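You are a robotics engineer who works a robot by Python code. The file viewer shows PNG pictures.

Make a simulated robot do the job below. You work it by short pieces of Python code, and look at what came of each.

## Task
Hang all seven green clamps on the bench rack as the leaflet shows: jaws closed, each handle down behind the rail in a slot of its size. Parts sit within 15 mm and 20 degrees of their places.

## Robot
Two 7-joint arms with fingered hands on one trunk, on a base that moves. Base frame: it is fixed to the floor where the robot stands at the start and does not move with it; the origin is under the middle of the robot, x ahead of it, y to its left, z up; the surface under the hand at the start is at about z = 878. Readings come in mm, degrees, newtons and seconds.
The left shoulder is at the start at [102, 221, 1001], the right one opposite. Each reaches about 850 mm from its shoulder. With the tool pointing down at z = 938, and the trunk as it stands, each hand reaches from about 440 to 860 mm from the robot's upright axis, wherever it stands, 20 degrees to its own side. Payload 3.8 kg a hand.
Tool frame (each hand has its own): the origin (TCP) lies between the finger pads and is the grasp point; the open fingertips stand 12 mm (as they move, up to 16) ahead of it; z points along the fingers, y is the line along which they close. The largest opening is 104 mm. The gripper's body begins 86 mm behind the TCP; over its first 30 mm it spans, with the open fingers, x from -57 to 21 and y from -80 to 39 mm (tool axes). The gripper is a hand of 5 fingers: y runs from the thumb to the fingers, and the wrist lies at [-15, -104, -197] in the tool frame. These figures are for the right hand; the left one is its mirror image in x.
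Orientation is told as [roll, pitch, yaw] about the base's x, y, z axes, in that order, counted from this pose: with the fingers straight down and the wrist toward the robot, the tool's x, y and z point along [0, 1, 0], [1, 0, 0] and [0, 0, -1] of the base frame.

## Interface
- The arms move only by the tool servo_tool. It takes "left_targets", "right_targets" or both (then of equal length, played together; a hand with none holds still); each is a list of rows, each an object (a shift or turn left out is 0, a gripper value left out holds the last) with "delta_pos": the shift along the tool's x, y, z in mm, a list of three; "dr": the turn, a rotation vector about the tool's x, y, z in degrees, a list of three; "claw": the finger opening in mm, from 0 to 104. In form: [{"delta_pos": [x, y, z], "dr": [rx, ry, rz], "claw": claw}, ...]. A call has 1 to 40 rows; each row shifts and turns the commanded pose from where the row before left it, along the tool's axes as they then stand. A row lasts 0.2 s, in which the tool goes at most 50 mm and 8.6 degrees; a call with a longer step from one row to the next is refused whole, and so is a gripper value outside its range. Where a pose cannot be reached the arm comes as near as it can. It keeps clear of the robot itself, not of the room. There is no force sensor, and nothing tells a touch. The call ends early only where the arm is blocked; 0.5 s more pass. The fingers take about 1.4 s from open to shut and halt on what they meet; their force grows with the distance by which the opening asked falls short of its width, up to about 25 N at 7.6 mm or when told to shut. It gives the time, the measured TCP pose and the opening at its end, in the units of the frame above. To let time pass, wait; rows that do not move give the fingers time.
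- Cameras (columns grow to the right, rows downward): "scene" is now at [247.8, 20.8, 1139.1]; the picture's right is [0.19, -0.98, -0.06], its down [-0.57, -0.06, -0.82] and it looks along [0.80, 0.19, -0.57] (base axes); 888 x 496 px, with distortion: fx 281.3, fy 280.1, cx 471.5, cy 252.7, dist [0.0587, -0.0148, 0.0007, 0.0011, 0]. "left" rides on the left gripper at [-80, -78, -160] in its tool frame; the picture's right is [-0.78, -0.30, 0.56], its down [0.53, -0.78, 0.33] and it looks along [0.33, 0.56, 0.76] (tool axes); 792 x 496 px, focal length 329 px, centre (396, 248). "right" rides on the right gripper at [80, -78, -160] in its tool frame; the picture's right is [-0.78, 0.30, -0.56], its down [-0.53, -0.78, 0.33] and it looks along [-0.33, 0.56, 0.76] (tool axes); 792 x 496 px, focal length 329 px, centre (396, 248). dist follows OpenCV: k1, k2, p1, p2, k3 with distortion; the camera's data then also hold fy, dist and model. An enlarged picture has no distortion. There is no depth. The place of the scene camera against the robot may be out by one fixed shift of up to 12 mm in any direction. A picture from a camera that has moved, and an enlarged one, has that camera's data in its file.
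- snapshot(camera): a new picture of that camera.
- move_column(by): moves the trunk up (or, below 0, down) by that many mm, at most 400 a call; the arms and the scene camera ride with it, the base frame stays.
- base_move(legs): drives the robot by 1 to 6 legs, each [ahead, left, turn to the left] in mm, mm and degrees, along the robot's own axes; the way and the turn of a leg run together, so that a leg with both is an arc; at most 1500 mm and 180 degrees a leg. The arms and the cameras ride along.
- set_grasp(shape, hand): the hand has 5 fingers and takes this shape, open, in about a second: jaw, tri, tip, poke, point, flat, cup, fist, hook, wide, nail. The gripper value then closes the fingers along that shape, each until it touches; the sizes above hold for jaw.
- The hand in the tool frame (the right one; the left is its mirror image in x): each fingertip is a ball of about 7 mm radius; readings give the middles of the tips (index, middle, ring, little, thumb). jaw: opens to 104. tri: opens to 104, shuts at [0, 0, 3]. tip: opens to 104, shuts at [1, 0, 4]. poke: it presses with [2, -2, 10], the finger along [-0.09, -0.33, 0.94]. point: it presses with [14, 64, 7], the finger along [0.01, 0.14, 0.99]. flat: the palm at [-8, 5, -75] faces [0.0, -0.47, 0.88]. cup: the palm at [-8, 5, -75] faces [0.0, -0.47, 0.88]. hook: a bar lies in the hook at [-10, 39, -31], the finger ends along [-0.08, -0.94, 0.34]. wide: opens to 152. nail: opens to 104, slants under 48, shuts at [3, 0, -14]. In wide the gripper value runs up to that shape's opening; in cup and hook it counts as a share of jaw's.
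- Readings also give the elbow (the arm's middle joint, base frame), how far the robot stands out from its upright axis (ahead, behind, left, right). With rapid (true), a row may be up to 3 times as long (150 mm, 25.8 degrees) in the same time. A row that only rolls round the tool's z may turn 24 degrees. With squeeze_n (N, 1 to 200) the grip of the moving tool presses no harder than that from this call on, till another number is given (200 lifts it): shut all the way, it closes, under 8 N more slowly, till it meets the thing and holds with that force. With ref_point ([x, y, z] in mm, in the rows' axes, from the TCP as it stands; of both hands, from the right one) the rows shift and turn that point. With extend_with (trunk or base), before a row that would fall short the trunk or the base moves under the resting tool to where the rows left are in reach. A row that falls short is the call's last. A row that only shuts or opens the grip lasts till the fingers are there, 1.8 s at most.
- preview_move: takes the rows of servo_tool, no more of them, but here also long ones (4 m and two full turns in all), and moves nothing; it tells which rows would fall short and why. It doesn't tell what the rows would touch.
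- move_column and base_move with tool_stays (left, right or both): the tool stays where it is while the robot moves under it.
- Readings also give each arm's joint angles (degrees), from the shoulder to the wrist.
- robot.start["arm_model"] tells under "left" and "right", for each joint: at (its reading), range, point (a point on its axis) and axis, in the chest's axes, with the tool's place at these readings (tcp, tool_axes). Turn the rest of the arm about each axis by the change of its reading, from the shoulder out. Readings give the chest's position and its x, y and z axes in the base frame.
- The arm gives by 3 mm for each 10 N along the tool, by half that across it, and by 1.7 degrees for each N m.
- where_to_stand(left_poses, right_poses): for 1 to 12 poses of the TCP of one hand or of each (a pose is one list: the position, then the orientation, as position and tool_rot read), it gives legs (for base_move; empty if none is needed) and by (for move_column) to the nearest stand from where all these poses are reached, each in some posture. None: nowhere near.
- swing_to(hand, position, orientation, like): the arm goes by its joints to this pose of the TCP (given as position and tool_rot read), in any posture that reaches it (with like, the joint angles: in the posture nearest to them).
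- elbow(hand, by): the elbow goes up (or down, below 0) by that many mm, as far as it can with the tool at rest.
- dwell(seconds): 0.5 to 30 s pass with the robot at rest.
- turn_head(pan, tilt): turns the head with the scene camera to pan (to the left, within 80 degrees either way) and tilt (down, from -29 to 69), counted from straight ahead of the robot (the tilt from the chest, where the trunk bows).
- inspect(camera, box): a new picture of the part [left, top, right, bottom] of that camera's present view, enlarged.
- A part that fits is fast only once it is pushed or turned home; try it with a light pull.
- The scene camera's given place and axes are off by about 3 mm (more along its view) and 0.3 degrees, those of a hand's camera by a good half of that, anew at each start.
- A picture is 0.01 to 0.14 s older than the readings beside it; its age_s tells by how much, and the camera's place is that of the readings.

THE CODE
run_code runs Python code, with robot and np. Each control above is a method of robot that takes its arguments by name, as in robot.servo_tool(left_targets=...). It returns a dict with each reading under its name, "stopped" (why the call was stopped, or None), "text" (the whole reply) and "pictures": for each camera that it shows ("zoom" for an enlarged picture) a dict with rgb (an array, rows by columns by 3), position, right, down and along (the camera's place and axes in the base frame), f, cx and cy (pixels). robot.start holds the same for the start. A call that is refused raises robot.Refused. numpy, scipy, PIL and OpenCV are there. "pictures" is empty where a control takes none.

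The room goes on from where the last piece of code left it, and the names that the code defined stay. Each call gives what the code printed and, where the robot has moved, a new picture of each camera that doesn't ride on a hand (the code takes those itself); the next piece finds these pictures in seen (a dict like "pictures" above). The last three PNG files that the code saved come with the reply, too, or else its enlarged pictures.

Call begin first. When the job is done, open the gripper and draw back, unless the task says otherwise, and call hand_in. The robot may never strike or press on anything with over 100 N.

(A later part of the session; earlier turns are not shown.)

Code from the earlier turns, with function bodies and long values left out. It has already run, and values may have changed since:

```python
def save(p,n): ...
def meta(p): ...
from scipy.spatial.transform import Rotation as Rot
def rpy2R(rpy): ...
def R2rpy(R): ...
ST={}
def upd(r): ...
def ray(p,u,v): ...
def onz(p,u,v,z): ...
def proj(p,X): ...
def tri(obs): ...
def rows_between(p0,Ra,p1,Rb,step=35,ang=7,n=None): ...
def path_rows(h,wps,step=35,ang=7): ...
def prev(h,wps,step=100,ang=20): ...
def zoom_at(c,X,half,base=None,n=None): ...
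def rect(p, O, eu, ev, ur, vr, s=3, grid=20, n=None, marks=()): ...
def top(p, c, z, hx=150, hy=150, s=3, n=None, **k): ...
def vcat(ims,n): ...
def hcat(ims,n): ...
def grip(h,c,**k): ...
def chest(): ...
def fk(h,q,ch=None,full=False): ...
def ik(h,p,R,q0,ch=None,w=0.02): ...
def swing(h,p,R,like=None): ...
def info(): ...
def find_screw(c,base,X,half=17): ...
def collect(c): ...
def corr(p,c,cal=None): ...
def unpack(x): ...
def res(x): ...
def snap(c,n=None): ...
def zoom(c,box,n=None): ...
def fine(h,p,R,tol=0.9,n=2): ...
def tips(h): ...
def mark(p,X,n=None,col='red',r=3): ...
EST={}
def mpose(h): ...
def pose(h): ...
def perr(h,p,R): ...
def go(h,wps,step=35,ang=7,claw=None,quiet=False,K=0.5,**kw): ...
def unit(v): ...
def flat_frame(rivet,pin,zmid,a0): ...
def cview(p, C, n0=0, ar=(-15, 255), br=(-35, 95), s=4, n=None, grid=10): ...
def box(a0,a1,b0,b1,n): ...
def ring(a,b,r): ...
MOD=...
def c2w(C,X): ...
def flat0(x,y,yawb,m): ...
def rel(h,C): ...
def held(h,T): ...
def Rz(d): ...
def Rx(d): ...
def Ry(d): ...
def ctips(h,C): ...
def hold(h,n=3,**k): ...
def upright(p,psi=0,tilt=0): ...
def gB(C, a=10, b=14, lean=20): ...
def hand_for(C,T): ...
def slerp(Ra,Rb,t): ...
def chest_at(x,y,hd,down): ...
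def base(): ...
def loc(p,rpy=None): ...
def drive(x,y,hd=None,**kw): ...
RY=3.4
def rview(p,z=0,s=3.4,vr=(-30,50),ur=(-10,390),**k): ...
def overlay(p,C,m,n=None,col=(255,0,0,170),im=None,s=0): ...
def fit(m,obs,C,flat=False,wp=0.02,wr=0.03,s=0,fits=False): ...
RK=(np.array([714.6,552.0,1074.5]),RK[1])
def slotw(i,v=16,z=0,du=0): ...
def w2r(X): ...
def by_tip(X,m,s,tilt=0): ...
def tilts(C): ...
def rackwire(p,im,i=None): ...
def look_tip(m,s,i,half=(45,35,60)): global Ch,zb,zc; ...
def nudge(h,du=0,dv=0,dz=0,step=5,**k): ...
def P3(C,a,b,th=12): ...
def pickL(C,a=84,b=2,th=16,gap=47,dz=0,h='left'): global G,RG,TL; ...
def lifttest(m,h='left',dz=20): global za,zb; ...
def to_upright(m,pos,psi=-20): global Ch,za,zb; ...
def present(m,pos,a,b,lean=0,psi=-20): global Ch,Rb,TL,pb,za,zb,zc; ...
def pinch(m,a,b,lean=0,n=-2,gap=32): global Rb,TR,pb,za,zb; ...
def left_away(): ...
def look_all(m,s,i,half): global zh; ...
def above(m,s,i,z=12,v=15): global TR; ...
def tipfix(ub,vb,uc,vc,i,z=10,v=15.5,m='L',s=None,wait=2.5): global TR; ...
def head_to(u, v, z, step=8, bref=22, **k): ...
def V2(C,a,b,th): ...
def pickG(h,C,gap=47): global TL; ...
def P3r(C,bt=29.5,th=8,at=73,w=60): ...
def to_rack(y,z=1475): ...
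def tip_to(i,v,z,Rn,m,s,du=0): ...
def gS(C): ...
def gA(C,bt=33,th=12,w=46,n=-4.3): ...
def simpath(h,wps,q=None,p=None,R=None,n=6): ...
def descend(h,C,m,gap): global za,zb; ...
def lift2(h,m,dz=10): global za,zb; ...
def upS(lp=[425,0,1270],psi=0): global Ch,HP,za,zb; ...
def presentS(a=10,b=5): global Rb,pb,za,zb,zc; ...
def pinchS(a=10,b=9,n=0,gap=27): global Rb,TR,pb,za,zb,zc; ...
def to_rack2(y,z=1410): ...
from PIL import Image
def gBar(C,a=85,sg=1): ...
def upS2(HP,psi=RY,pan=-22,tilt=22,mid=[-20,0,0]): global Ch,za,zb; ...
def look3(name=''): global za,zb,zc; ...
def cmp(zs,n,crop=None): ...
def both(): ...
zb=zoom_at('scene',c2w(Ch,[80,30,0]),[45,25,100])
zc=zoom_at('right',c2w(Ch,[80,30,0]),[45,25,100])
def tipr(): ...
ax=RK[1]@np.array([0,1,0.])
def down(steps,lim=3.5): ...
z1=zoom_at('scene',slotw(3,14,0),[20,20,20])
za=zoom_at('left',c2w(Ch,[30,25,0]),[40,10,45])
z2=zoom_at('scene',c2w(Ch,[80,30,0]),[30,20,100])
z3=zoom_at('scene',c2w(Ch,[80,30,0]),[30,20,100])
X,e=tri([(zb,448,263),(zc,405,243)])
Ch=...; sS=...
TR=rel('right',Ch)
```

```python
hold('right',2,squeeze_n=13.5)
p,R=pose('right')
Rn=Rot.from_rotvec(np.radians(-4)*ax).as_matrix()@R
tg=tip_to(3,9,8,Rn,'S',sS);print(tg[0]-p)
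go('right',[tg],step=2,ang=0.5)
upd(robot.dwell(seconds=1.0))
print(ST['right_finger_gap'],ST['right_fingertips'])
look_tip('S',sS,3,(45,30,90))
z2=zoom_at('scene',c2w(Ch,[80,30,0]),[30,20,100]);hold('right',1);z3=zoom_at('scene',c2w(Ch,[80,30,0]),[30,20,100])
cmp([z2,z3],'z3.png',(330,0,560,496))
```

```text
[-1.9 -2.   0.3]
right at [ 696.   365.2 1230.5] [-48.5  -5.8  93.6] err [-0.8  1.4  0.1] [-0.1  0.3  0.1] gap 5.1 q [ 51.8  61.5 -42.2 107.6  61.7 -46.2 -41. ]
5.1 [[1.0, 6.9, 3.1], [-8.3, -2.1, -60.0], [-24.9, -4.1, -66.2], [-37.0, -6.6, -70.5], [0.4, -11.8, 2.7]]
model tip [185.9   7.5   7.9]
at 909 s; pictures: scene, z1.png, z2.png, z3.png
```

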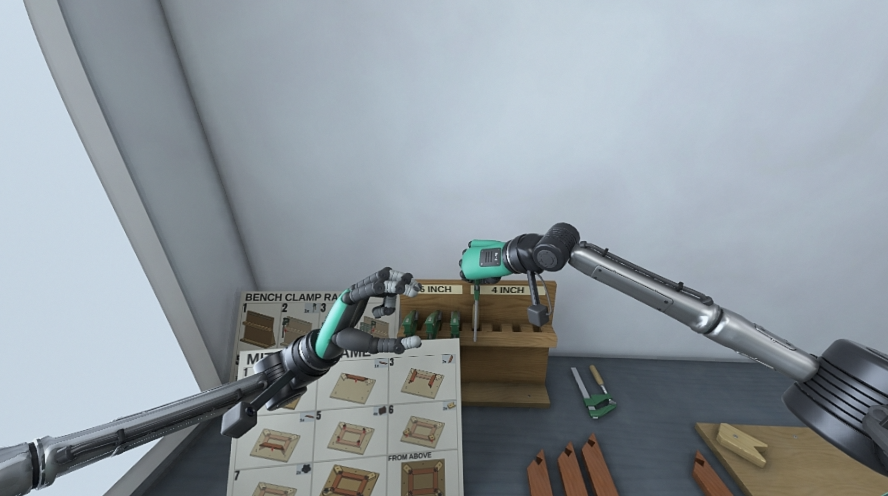

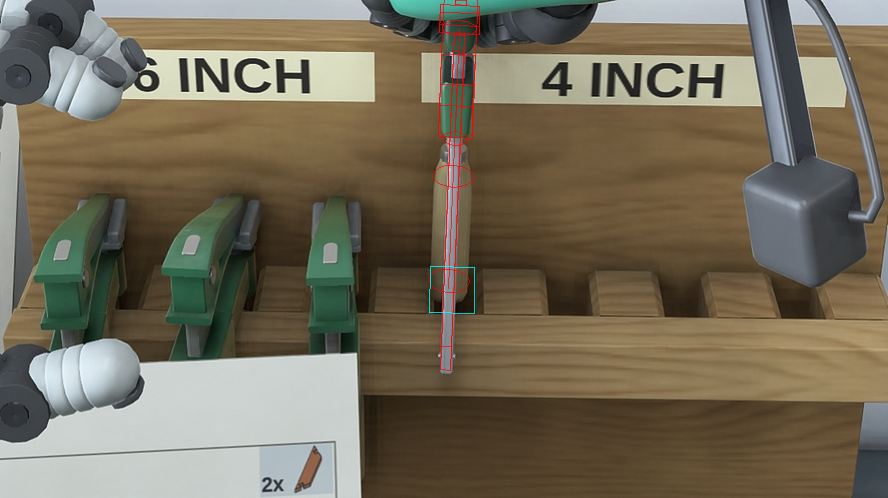

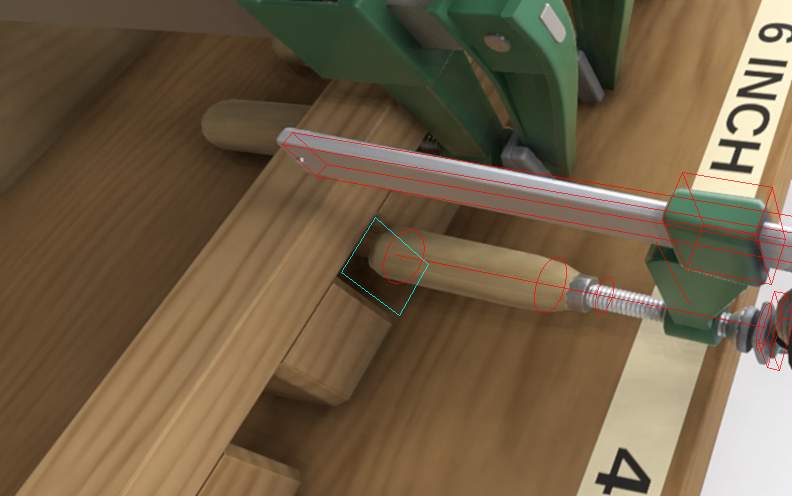

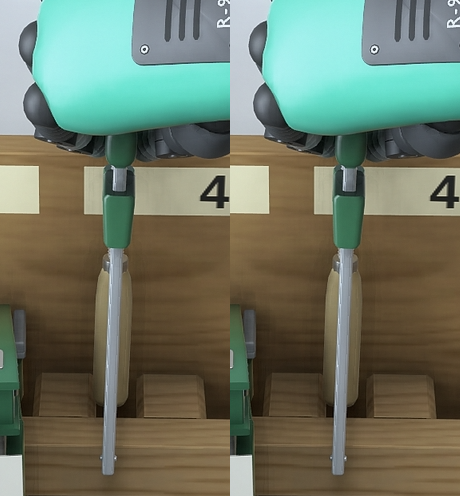

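```python
X,e=tri([(zb,449,295),(zc,388,254)]);r=w2r(X);print(r,e)
Ch=held('right',TR);Xm=c2w(Ch,np.array(MOD['S']['kp']['tip'])+[sS,0,0]);TR=rel('right',(Ch[0]+X-Xm,Ch[1]))
nudge('right',188-r[0],14.5-r[1],5-r[2],step=1.5)
upd(robot.dwell(seconds=0.7));print(tipr())
z1=zoom_at('scene',slotw(3,14,10),[25,20,25]);rackwire(z1,Image.fromarray(z1['rgb']),3).save('z1.png')
z2=zoom_at('right',slotw(3,14,10),[25,20,25]);rackwire(z2,Image.fromarray(z2['rgb']),3).save('z2.png')
```

```text
[185.9   7.6   4.1] [0.5, 0.5]
right at [ 703.8  362.8 1232. ] [-48.5  -5.9  93.5] err [0.4 0.  0.6] [ 0.   0.2 -0. ] gap 5.1 q [ 52.5  60.8 -42.2 105.6  63.  -46.1 -43. ]
[188.9  15.3   5.4]
at 911 s; pictures: scene, z1.png, z2.png
```

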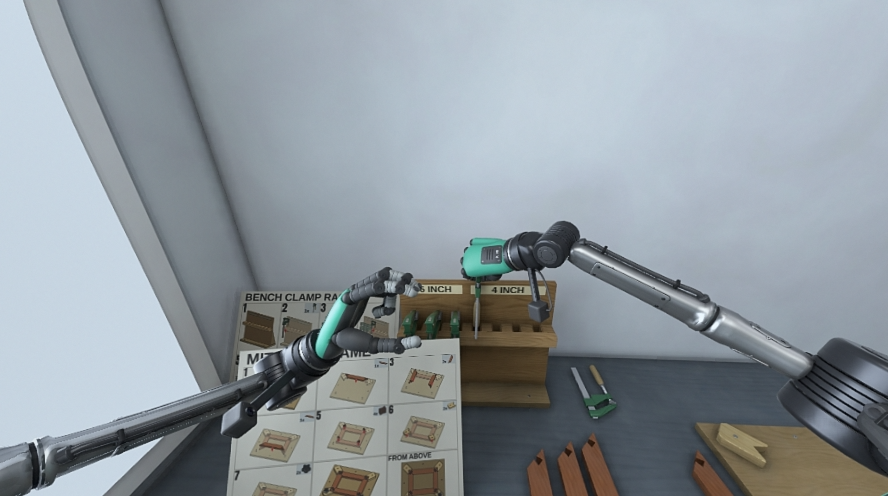

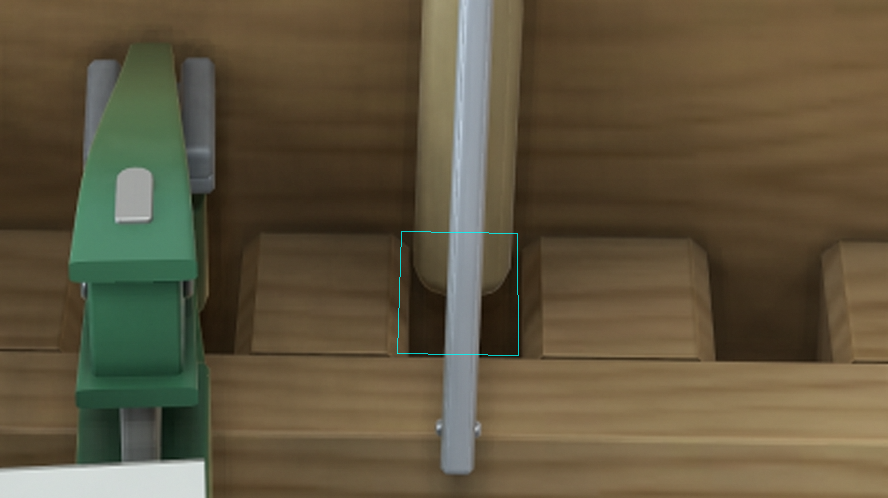

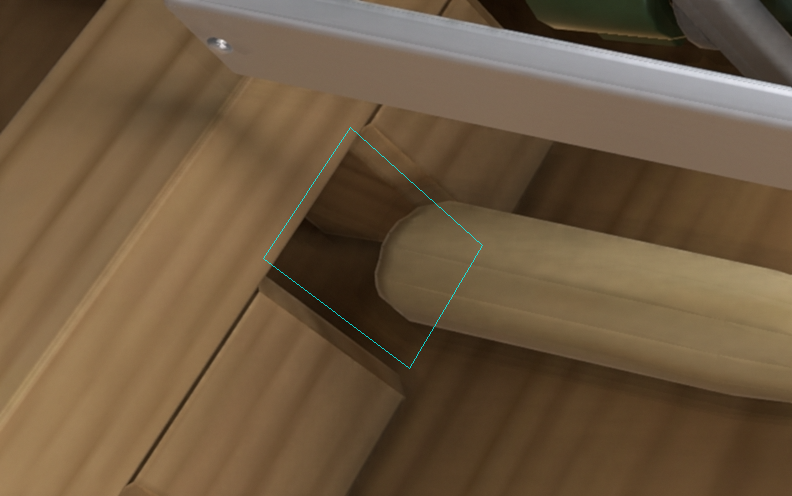

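```python
down([(0.7,0,-3),(0,0,-6),(0,0,-7),(-0.3,-1.5,-10)],lim=3)
look_tip('S',sS,3,(50,35,100))
```

```text
tip [188.6  15.5   3.3] err [0.4 0.8 1.1] 5.1
tip [189.2  14.7   0.3] err [-1.1 -0.5  3.4] 4.6
held back
model tip [189.2  14.7   0.3]
at 913 s; pictures: scene, z1.png, z2.png
```

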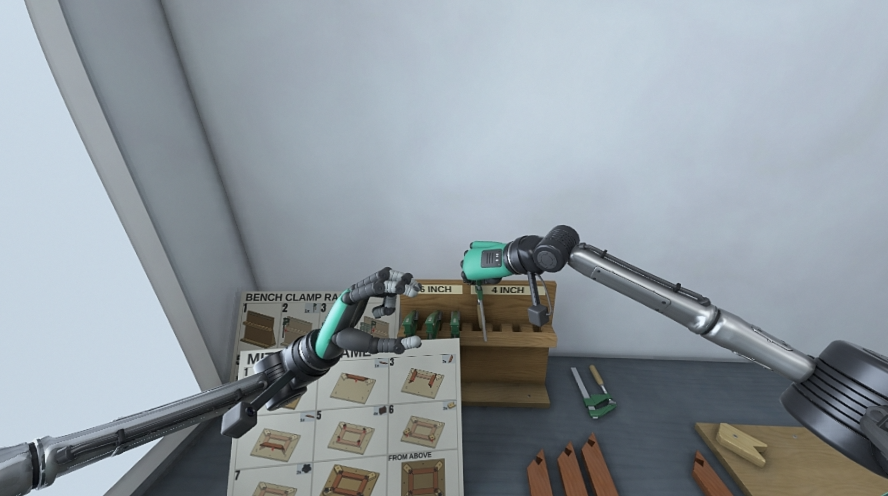

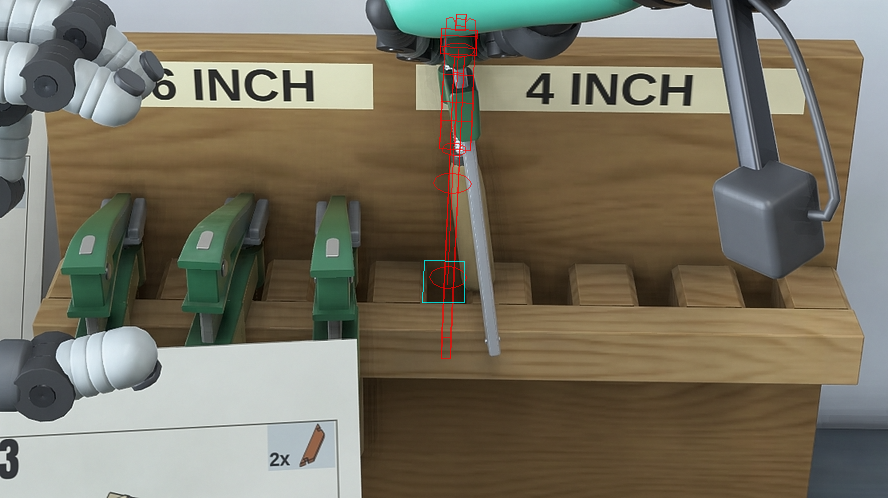

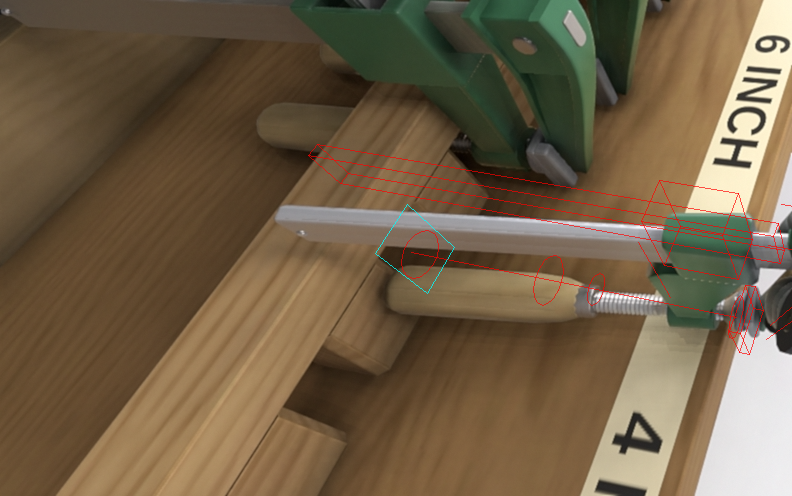

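```python
hold('right',2,squeeze_n=11)
print(ST['right_finger_gap'],ST['right_fingertips'])
look_tip('S',sS,3,(45,30,90))
za=zoom_at('left',c2w(Ch,[30,25,0]),[40,10,45]);save(za,'z3.png')
```

```text
4.9 [[3.5, 8.6, 4.0], [-8.3, -2.1, -60.0], [-24.9, -4.1, -66.2], [-37.0, -6.6, -70.5], [4.8, -12.5, 2.7]]
model tip [190.   16.7  -2.4]
at 914 s; pictures: scene, z1.png, z2.png, z3.png
```

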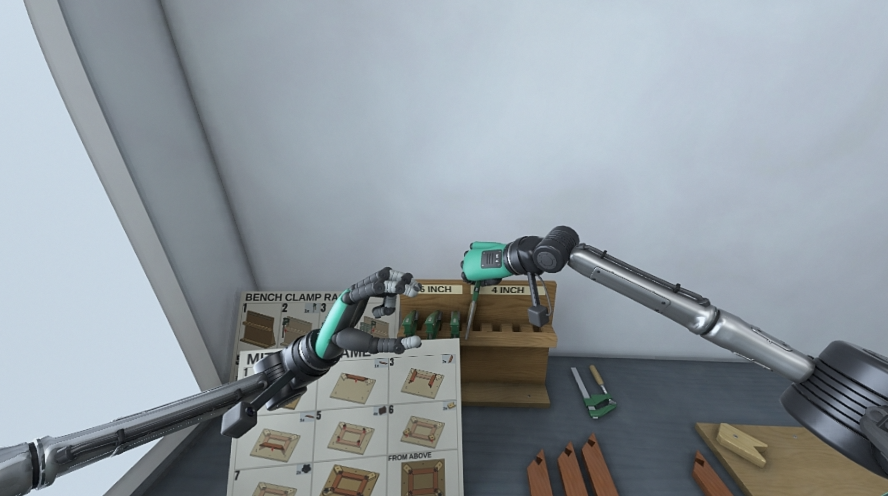

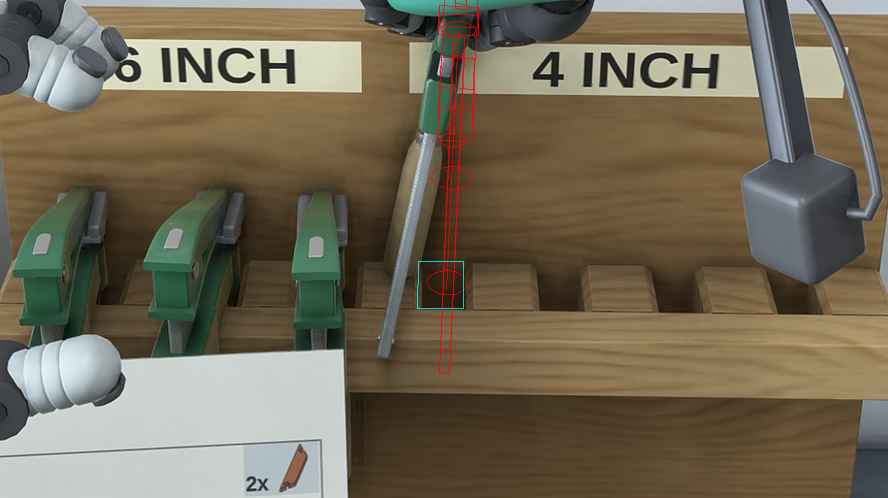

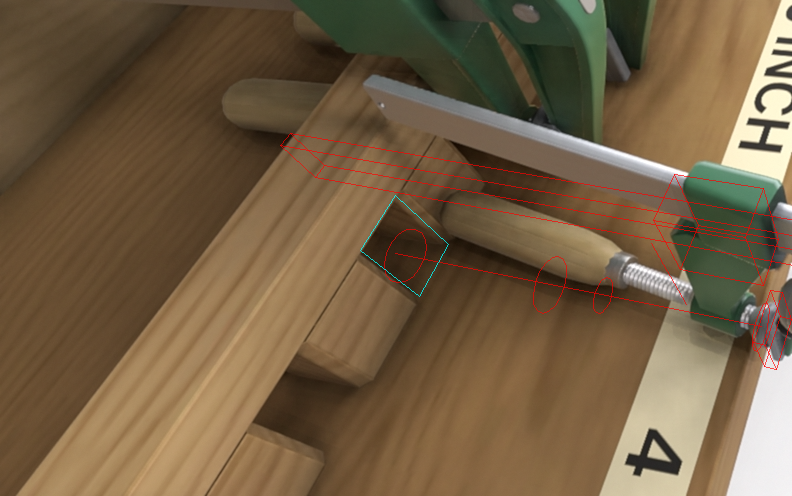

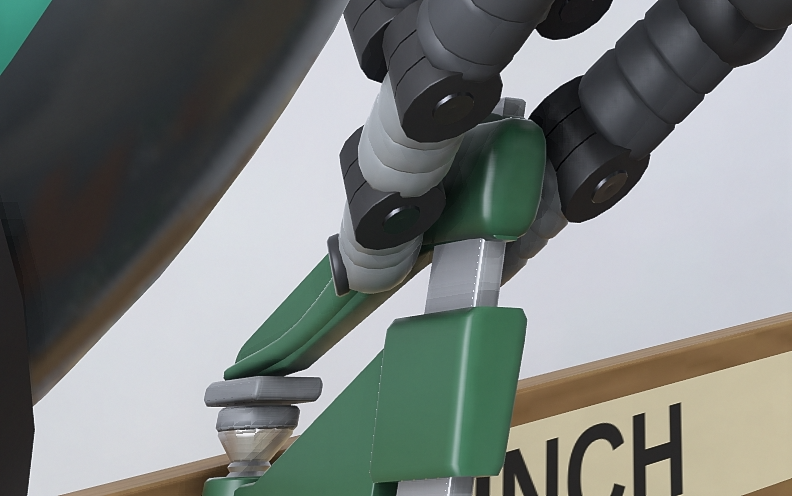

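```python
hold('right',6,squeeze_n=7)
print(ST['right_finger_gap'],ST['right_fingertips'])
look_tip('S',sS,3,(45,30,90))
z2=zoom_at('scene',c2w(Ch,[80,30,0]),[30,20,100]);hold('right',1);z3=zoom_at('scene',c2w(Ch,[80,30,0]),[30,20,100])
cmp([z2,z3],'z3.png',(330,0,560,496))
```

```text
5.3 [[0.8, 8.8, 3.3], [-8.3, -2.1, -60.0], [-24.9, -4.1, -66.2], [-37.0, -6.6, -70.5], [1.6, -12.1, 2.6]]
model tip [190.   16.9  -2.3]
at 916 s; pictures: scene, z1.png, z2.png, z3.png
```

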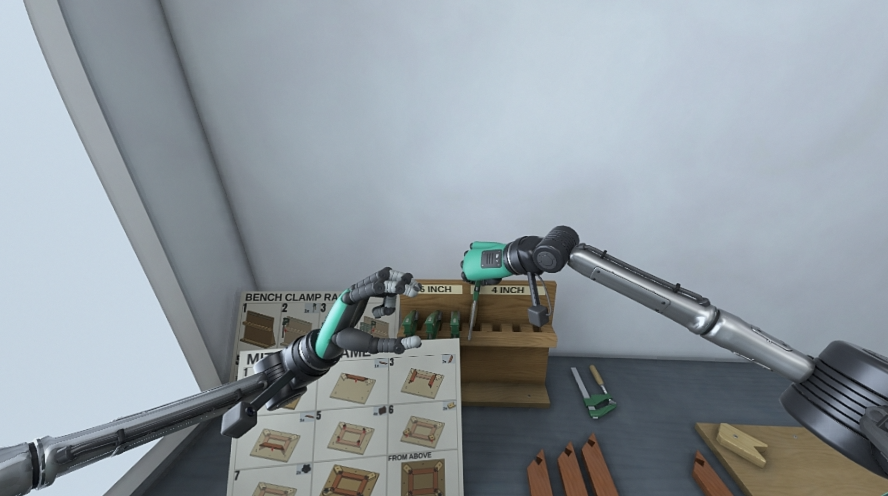

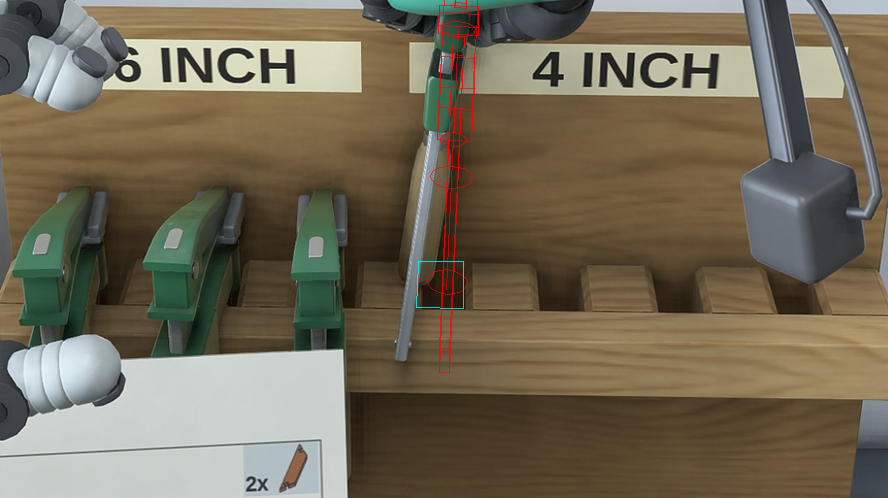

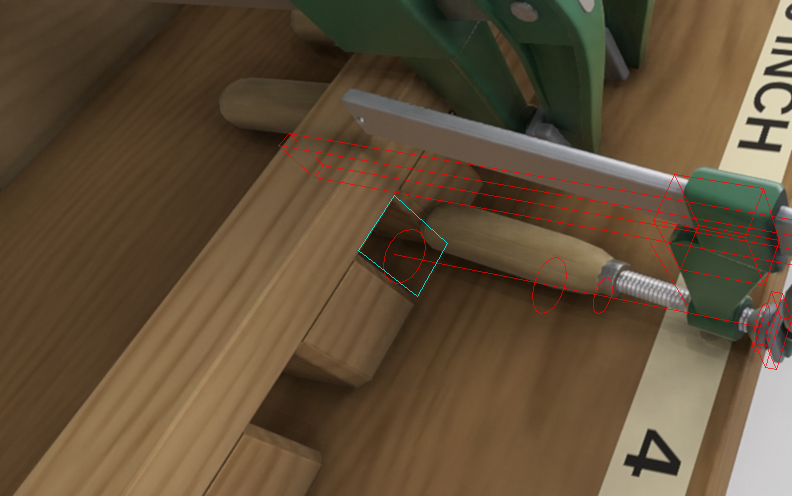

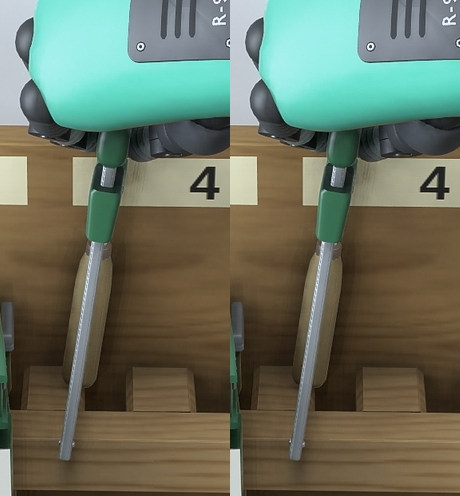

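```python
def rawmove(h,dw,n=2,tail=3,**k):
    R=mpose(h)[1];d=R.T@np.array(dw,float)/n
    upd(robot.servo_tool(**{h+'_targets':[{'delta_pos':[float(x) for x in d]}]*n+[{'delta_pos':[0,0,0]}]*tail},**k));EST.pop(h,None)
def rmove(du,dv,dz,n=2,tail=3,**k): rawmove('right',RK[1]@np.array([dv,-du,dz]),n,tail,**k)
def mouth(i=3):
    global z1,z2
    z1=zoom_at('scene',slotw(i,14,20),[30,20,40]);z2=zoom_at('right',slotw(i,14,20),[30,20,35])
    return rackwire(z1,Image.fromarray(z1['rgb']),i),rackwire(z2,Image.fromarray(z2['rgb']),i)
X,e=tri([(zb,417,276),(zc,440,227)]);print(w2r(X),e,mpose('right')[0])
hold('right',2,squeeze_n=10)
rmove(0,0,2.5);print(mpose('right')[0],ST['right_fingertips'])
a,b=mouth();a.save('z1.png');b.save('z2.png')
```

```text
[176.9  20.4   2.4] [1.1, 1.1] [ 705.   361.6 1224.1]
[ 704.   362.5 1225.8] [[2.2, 9.1, 3.1], [-8.3, -2.1, -60.0], [-24.9, -4.1, -66.2], [-37.0, -6.6, -70.5], [1.4, -11.8, 3.5]]
at 917 s; pictures: scene, z1.png, z2.png
```

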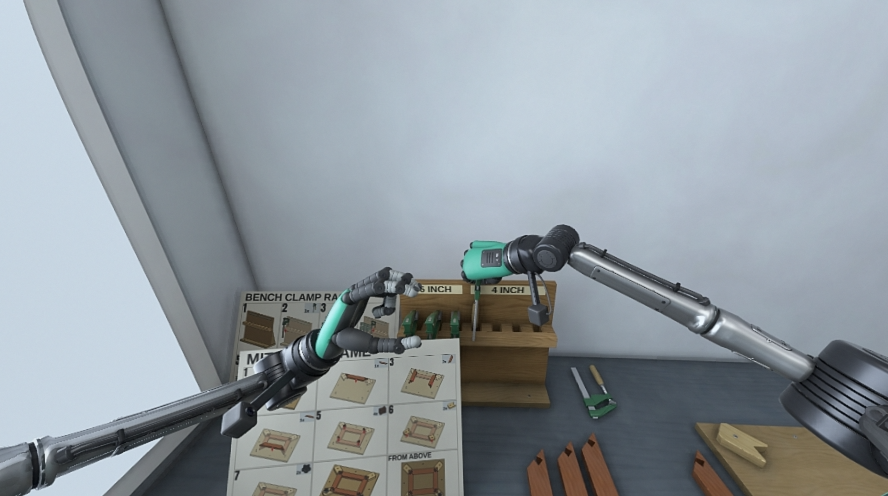

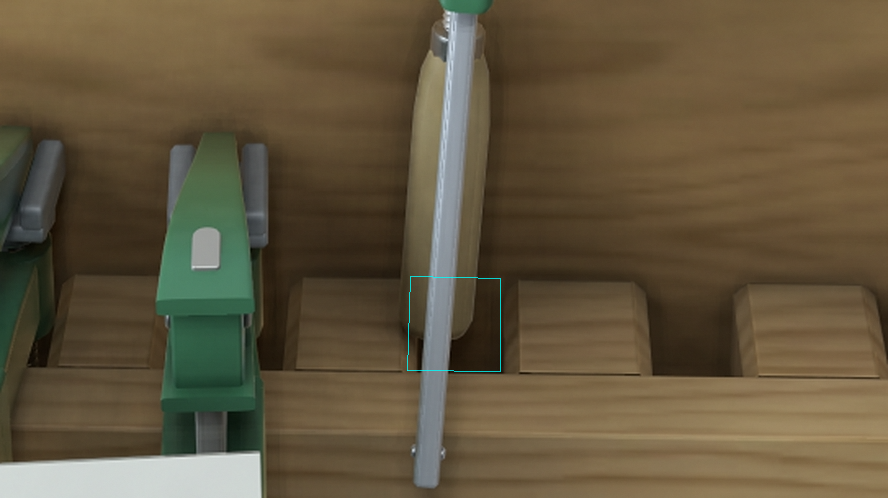

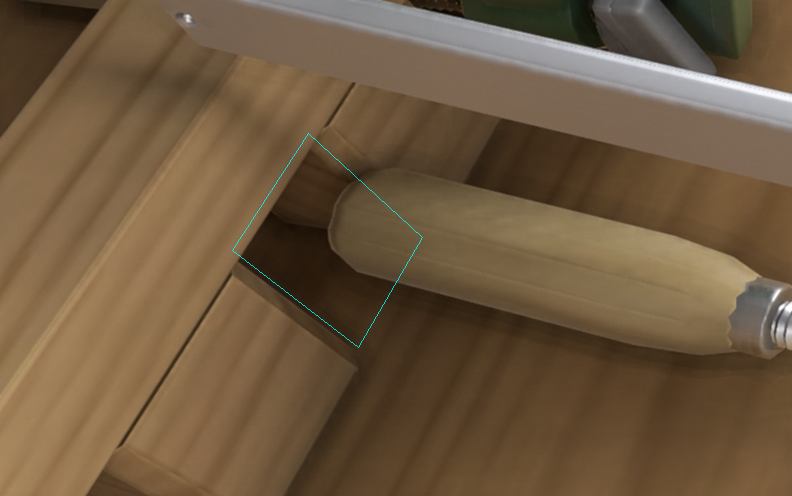

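```python
X,e=tri([(z1,436,325),(z2,358,220)]);print(w2r(X),e)
rmove(4,0,0,n=3);print(mpose('right')[0],ST['right_fingertips'])
a,b=mouth();a.save('z1.png');b.save('z2.png')
```

```text
[183.1  16.1   0.5] [0.8, 0.8]
[ 704.5  358.1 1226.4] [[2.2, 9.1, 3.1], [-8.3, -2.1, -60.0], [-24.9, -4.1, -66.2], [-37.0, -6.6, -70.5], [1.4, -11.8, 3.5]]
at 919 s; pictures: scene, z1.png, z2.png
```

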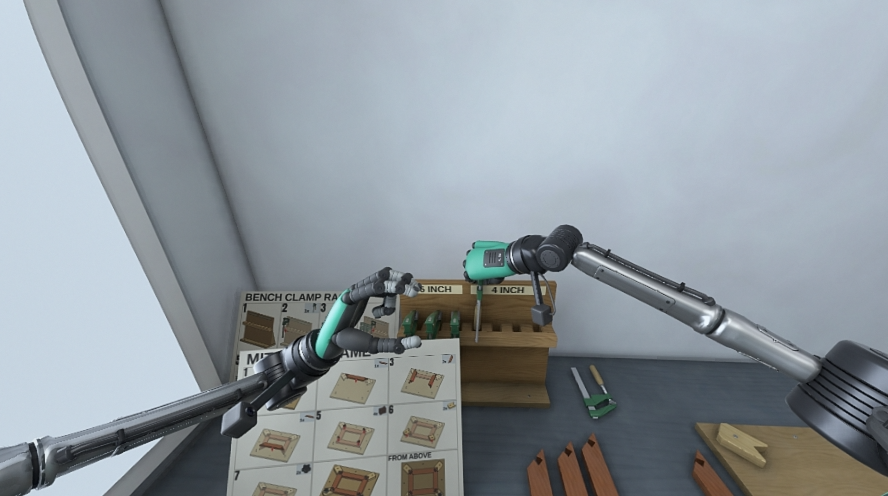

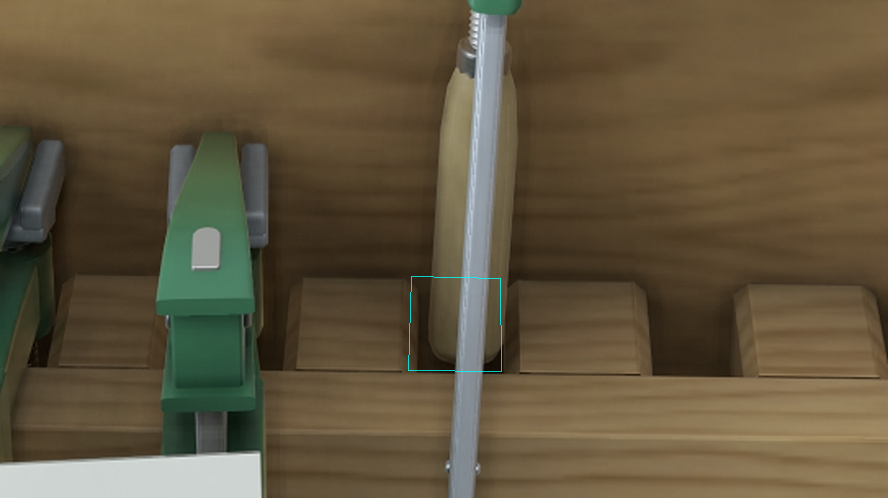

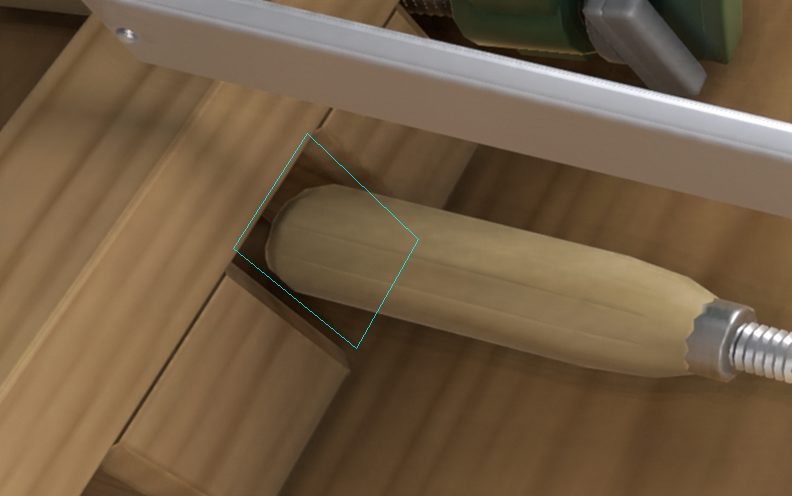

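```python
X,e=tri([(z1,464,346),(z2,296,238)]);print(w2r(X),e)
rmove(-1,0.5,-7,n=3,tail=2);print(mpose('right')[0],ST['right_fingertips'])
rmove(-3,0,-8,n=3,tail=3);print(mpose('right')[0],ST['right_fingertips'])
a,b=mouth();a.save('z1.png');b.save('z2.png')
```

```text
[189.2  11.5  -2.3] [0.0, 0.0]
[ 702.5  359.1 1218.7] [[2.2, 9.1, 3.1], [-8.3, -2.1, -60.0], [-24.9, -4.1, -66.2], [-37.0, -6.6, -70.5], [1.4, -11.8, 3.5]]
[ 704.1  361.5 1210.3] [[2.2, 9.1, 3.1], [-8.3, -2.1, -60.0], [-24.9, -4.1, -66.2], [-37.0, -6.6, -70.5], [1.4, -11.8, 3.5]]
at 921 s; pictures: scene, z1.png, z2.png
```

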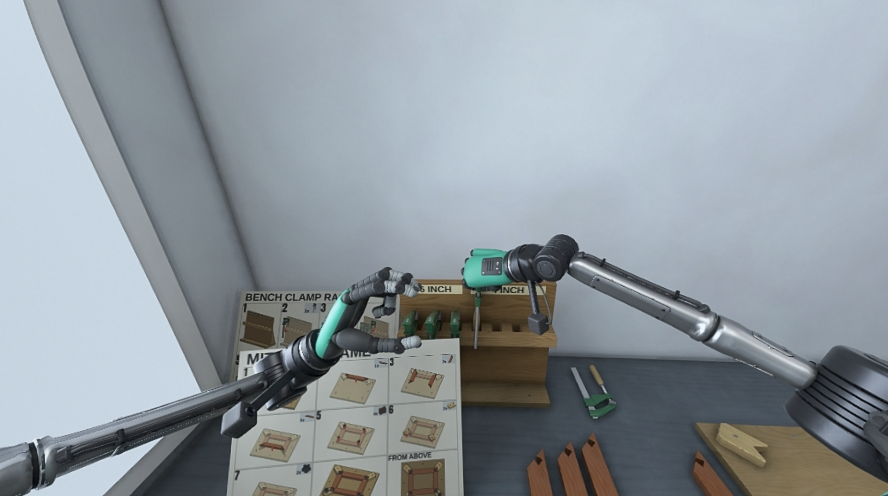

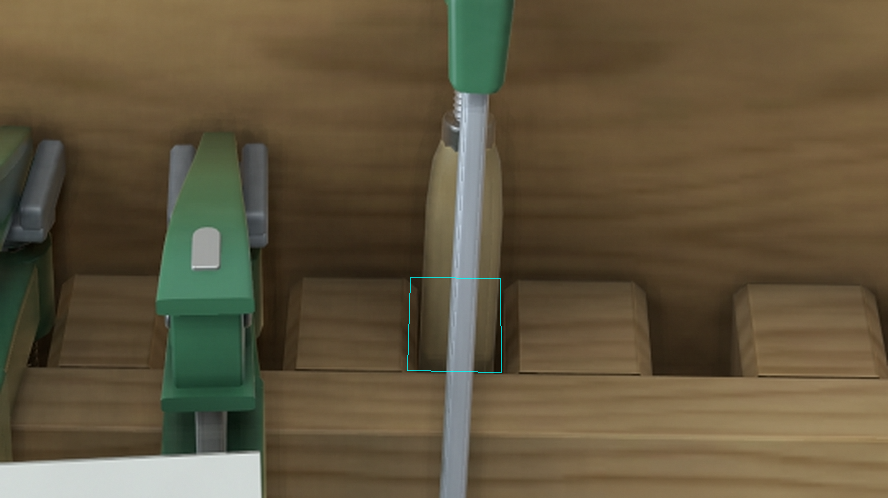

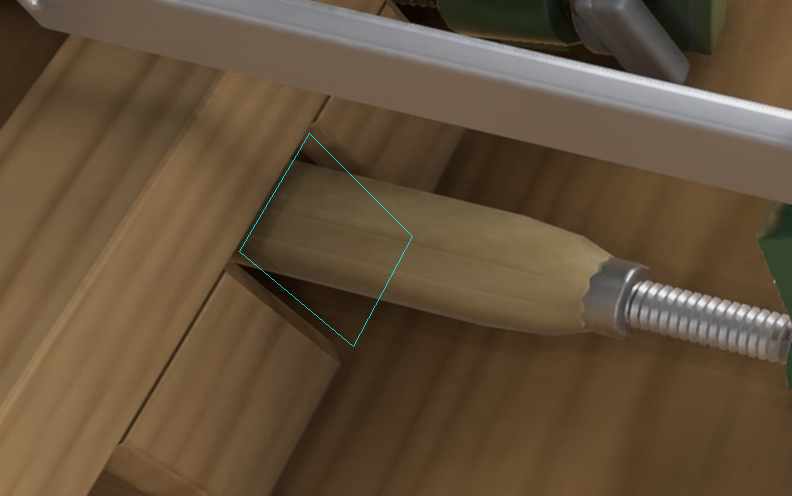

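```python
rmove(-1,-4,-12,n=3,tail=1);rmove(0,0,-20,n=4,tail=3);print(mpose('right')[0],ST['right_fingertips'])
hold('right',2,squeeze_n=8)
p,R=pose('right');Rn=Rot.from_rotvec(np.radians(20)*ax).as_matrix()@R
go('right',[(p+[1,0,-22],Rn)],step=4,ang=2)
print(ST['right_finger_gap'],ST['right_fingertips'],w2r(mpose('right')[0]))
zb=zoom_at('scene',slotw(3,-10,30),[60,30,90]);save(zb,'z1.png')
zc=zoom_at('right',slotw(3,-10,30),[50,30,60]);save(zc,'z2.png')
```

```text
[ 699.3  361.7 1177.8] [[2.2, 9.1, 3.1], [-8.3, -2.1, -60.0], [-24.9, -4.1, -66.2], [-37.0, -6.6, -70.5], [1.4, -11.8, 3.5]]
right at [ 702.9  361.5 1155.6] [-28.7  -5.6  91.2] err [ 2.5  0.  -0.1] [ 0.  -0.2 -0.3] gap 4.3 q [ 54.   55.5 -45.7  92.8  77.7 -53.4 -47.6]
4.3 [[0.7, 9.2, 5.1], [-8.3, -2.1, -60.0], [-24.9, -4.1, -66.2], [-37.0, -6.6, -70.5], [0.8, -11.8, 3.7]] [189.5 -23.   81.1]
at 927 s; pictures: scene, z1.png, z2.png
```

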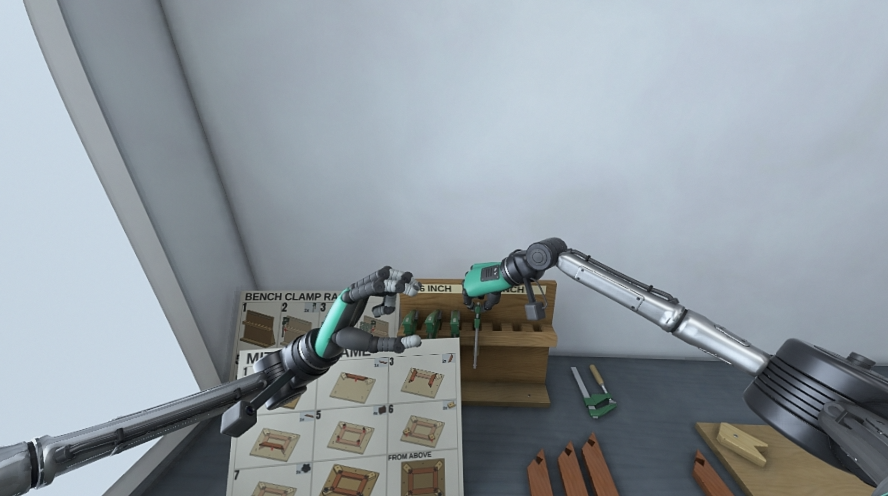

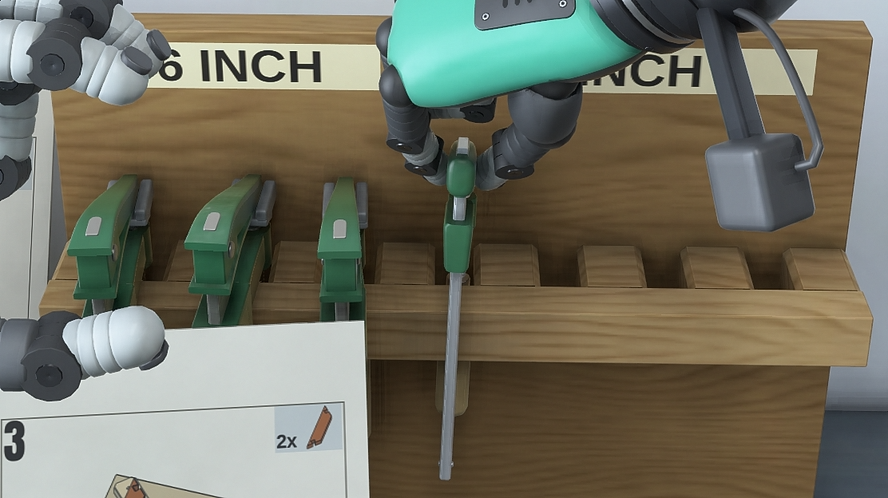

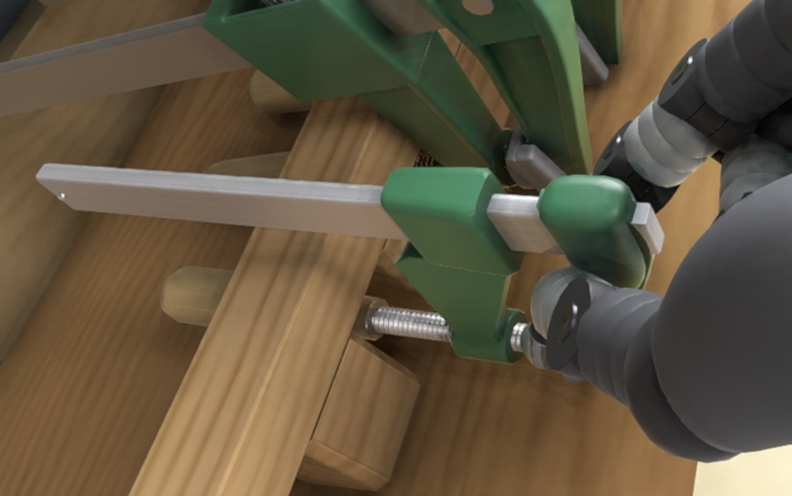

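```python
Ch=held('right',TR);Ch=(Ch[0],upright([0,0,0],RY)[1])
Ch,sS=fit('S',[(zb,'top',464,143),(zb,'bem',445,478),(zb,'bolm',457,272),(zb,'tip',453,410),(zc,'top',650,227),(zc,'pin2',62,196),(zc,'tip',177,296),(zc,'bolm',385,190),(zc,'fer',367,320)],Ch,s=3,fits=True,wp=.005,wr=.005)
TR=rel('right',Ch);print(sS,tilts(Ch),tipr(),w2r(Ch[0]),ctips('right',Ch)[[0,4]])
r=w2r(Ch[0])
nudge('right',188-r[0],-42-r[1],70-r[2],step=4)
print(w2r(held('right',TR)[0]),ST['right_fingertips'])
Ch=held('right',TR)
zb=zoom_at('scene',slotw(3,-10,10),[60,30,90]);overlay(zb,Ch,'S','z1.png')
zc=zoom_at('right',slotw(3,-10,20),[50,30,60]);overlay(zc,Ch,'S','z2.png')
```

```text
fit resid [0.7 0.8 1.4 1.  0.6 1.2 0.5 1.6 0.3] change [-3.4  1.  -1.9  2.   7.  -3.2  0.1]
3.1120178349122063 [ 3.2  2.4 -6.8] [188.1   1.7 -74.9] [192.6 -35.1  98.7] [[ 20.3  14.8 -12.7]
 [ 20.4  14.5   8.4]]
right at [ 693.7  366.7 1128.4] [-28.7  -5.5  91.2] err [-0.8  1.   1.5] [-0.1 -0.1 -0.1] gap 4.9 q [ 50.8  55.5 -46.6  93.9  75.6 -50.1 -46.7]
[186.9 -43.9  71.5] [[0.7, 9.2, 5.1], [-8.3, -2.1, -60.0], [-24.9, -4.1, -66.2], [-37.0, -6.6, -70.5], [0.8, -11.8, 3.7]]
at 929 s; pictures: scene, z1.png, z2.png
```

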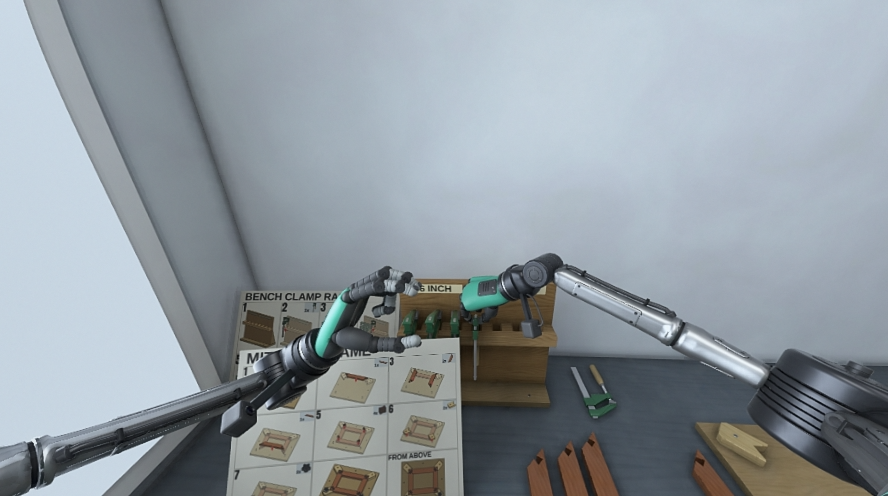

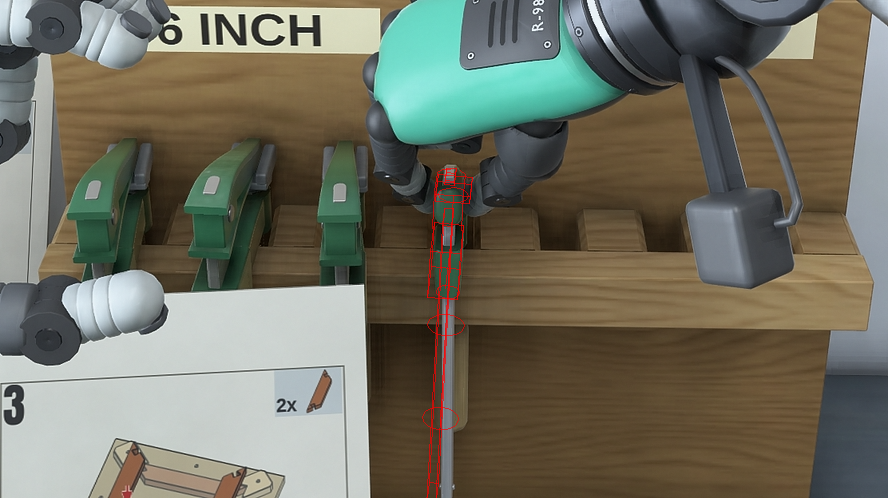

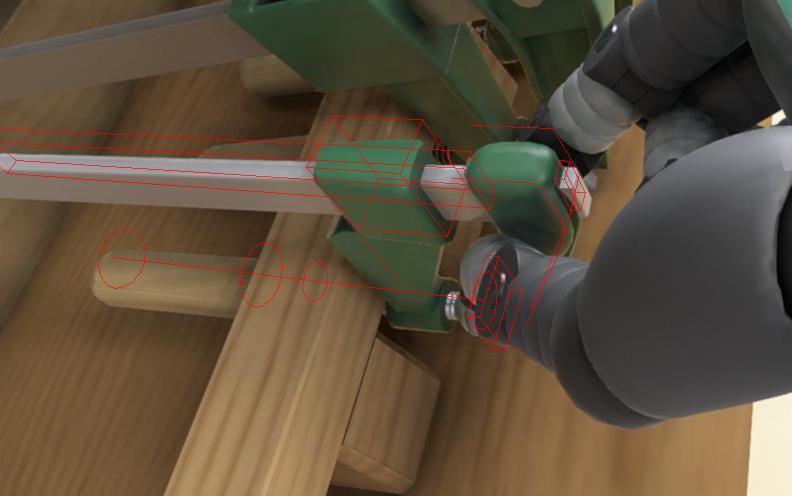

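```python
z0=mpose('right')[0].copy();rmove(0.5,-2,-6,n=3,tail=3);print(mpose('right')[0]-z0,ST['right_fingertips'])
A=zoom_at('right',slotw(3,-10,25),[45,30,45])
grip('right',20);hold('right',3)
B=zoom_at('right',slotw(3,-10,25),[45,30,45])
cmp([A,B],'z2.png',(100,0,750,496))
zb=zoom_at('scene',slotw(3,-10,10),[60,30,90]);save(zb,'z1.png')
```

```text
[-1.1 -0.8 -7.5] [[0.7, 9.2, 5.1], [-8.3, -2.1, -60.0], [-24.9, -4.1, -66.2], [-37.0, -6.6, -70.5], [-0.3, -11.5, 3.0]]
right gap 21.3 [[0.9, 18.5, 3.8], [-8.0, -4.3, -49.7], [-25.8, -7.0, -56.5], [-36.0, -7.9, -64.6], [0.0, -18.2, 3.3]]
at 933 s; pictures: scene, z2.png, z1.png
```

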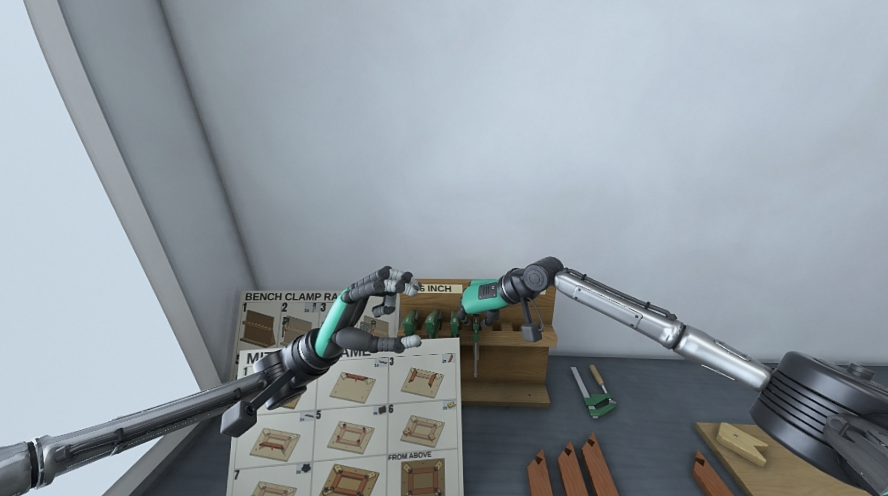

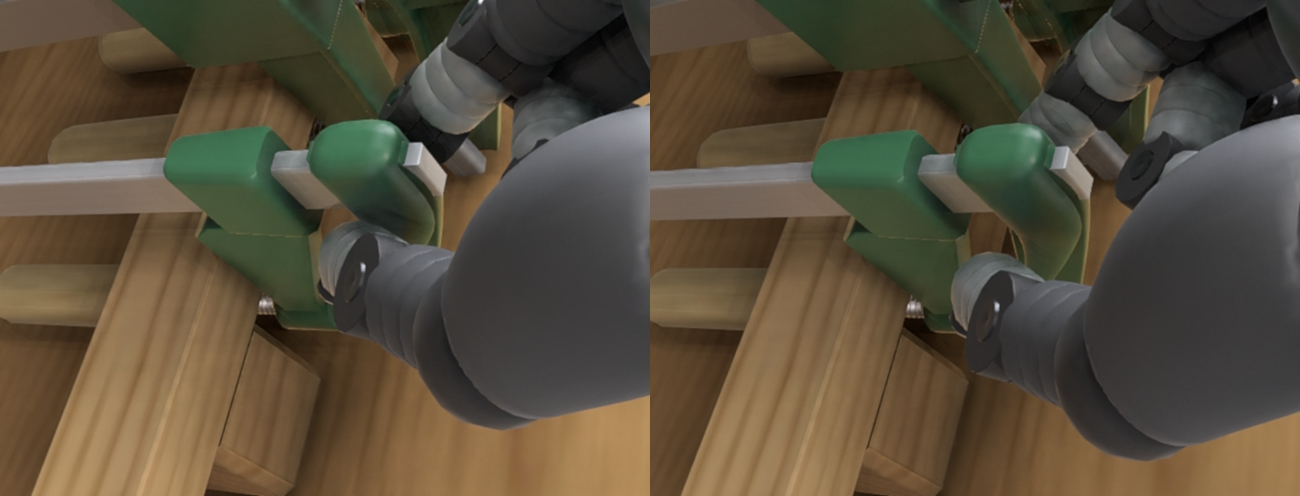

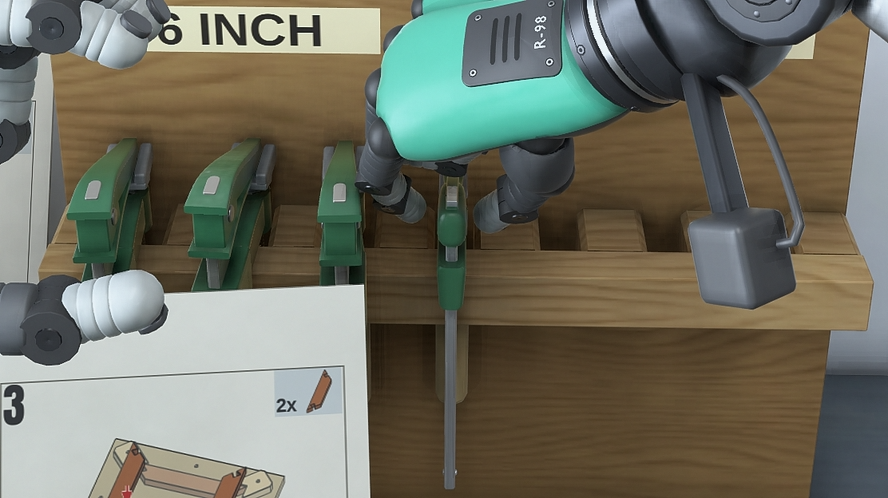

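```python
p,R=pose('right')
go('right',[(p+[-10,-1,45],R)],step=8,quiet=True)
go('right',[(p+[-40,-30,110],R),(np.array([610,slotw(3)[1]-175,1215]),rpy2R([-30,0,85]))],step=25)
zc=zoom_at('right',slotw(3,-12,5),[60,10,85]);save(zc,'z2.png')
zh=zoom_at('right',slotw(3,0,25),[35,10,35]);save(zh,'z3.png')
zb=zoom_at('scene',slotw(3,-10,0),[60,30,110]);save(zb,'z1.png')
```

```text
right at [ 611.4  194.1 1214.1] [-30.1  -0.2  84.9] err [ 1.4  3.2 -0.9] [ 0.2 -0.1 -0.1] gap 21.3 q [ 48.1 101.3 -44.2 121.7 100.  -43.1 -45.8]
at 937 s; pictures: scene, z2.png, z3.png, z1.png
```

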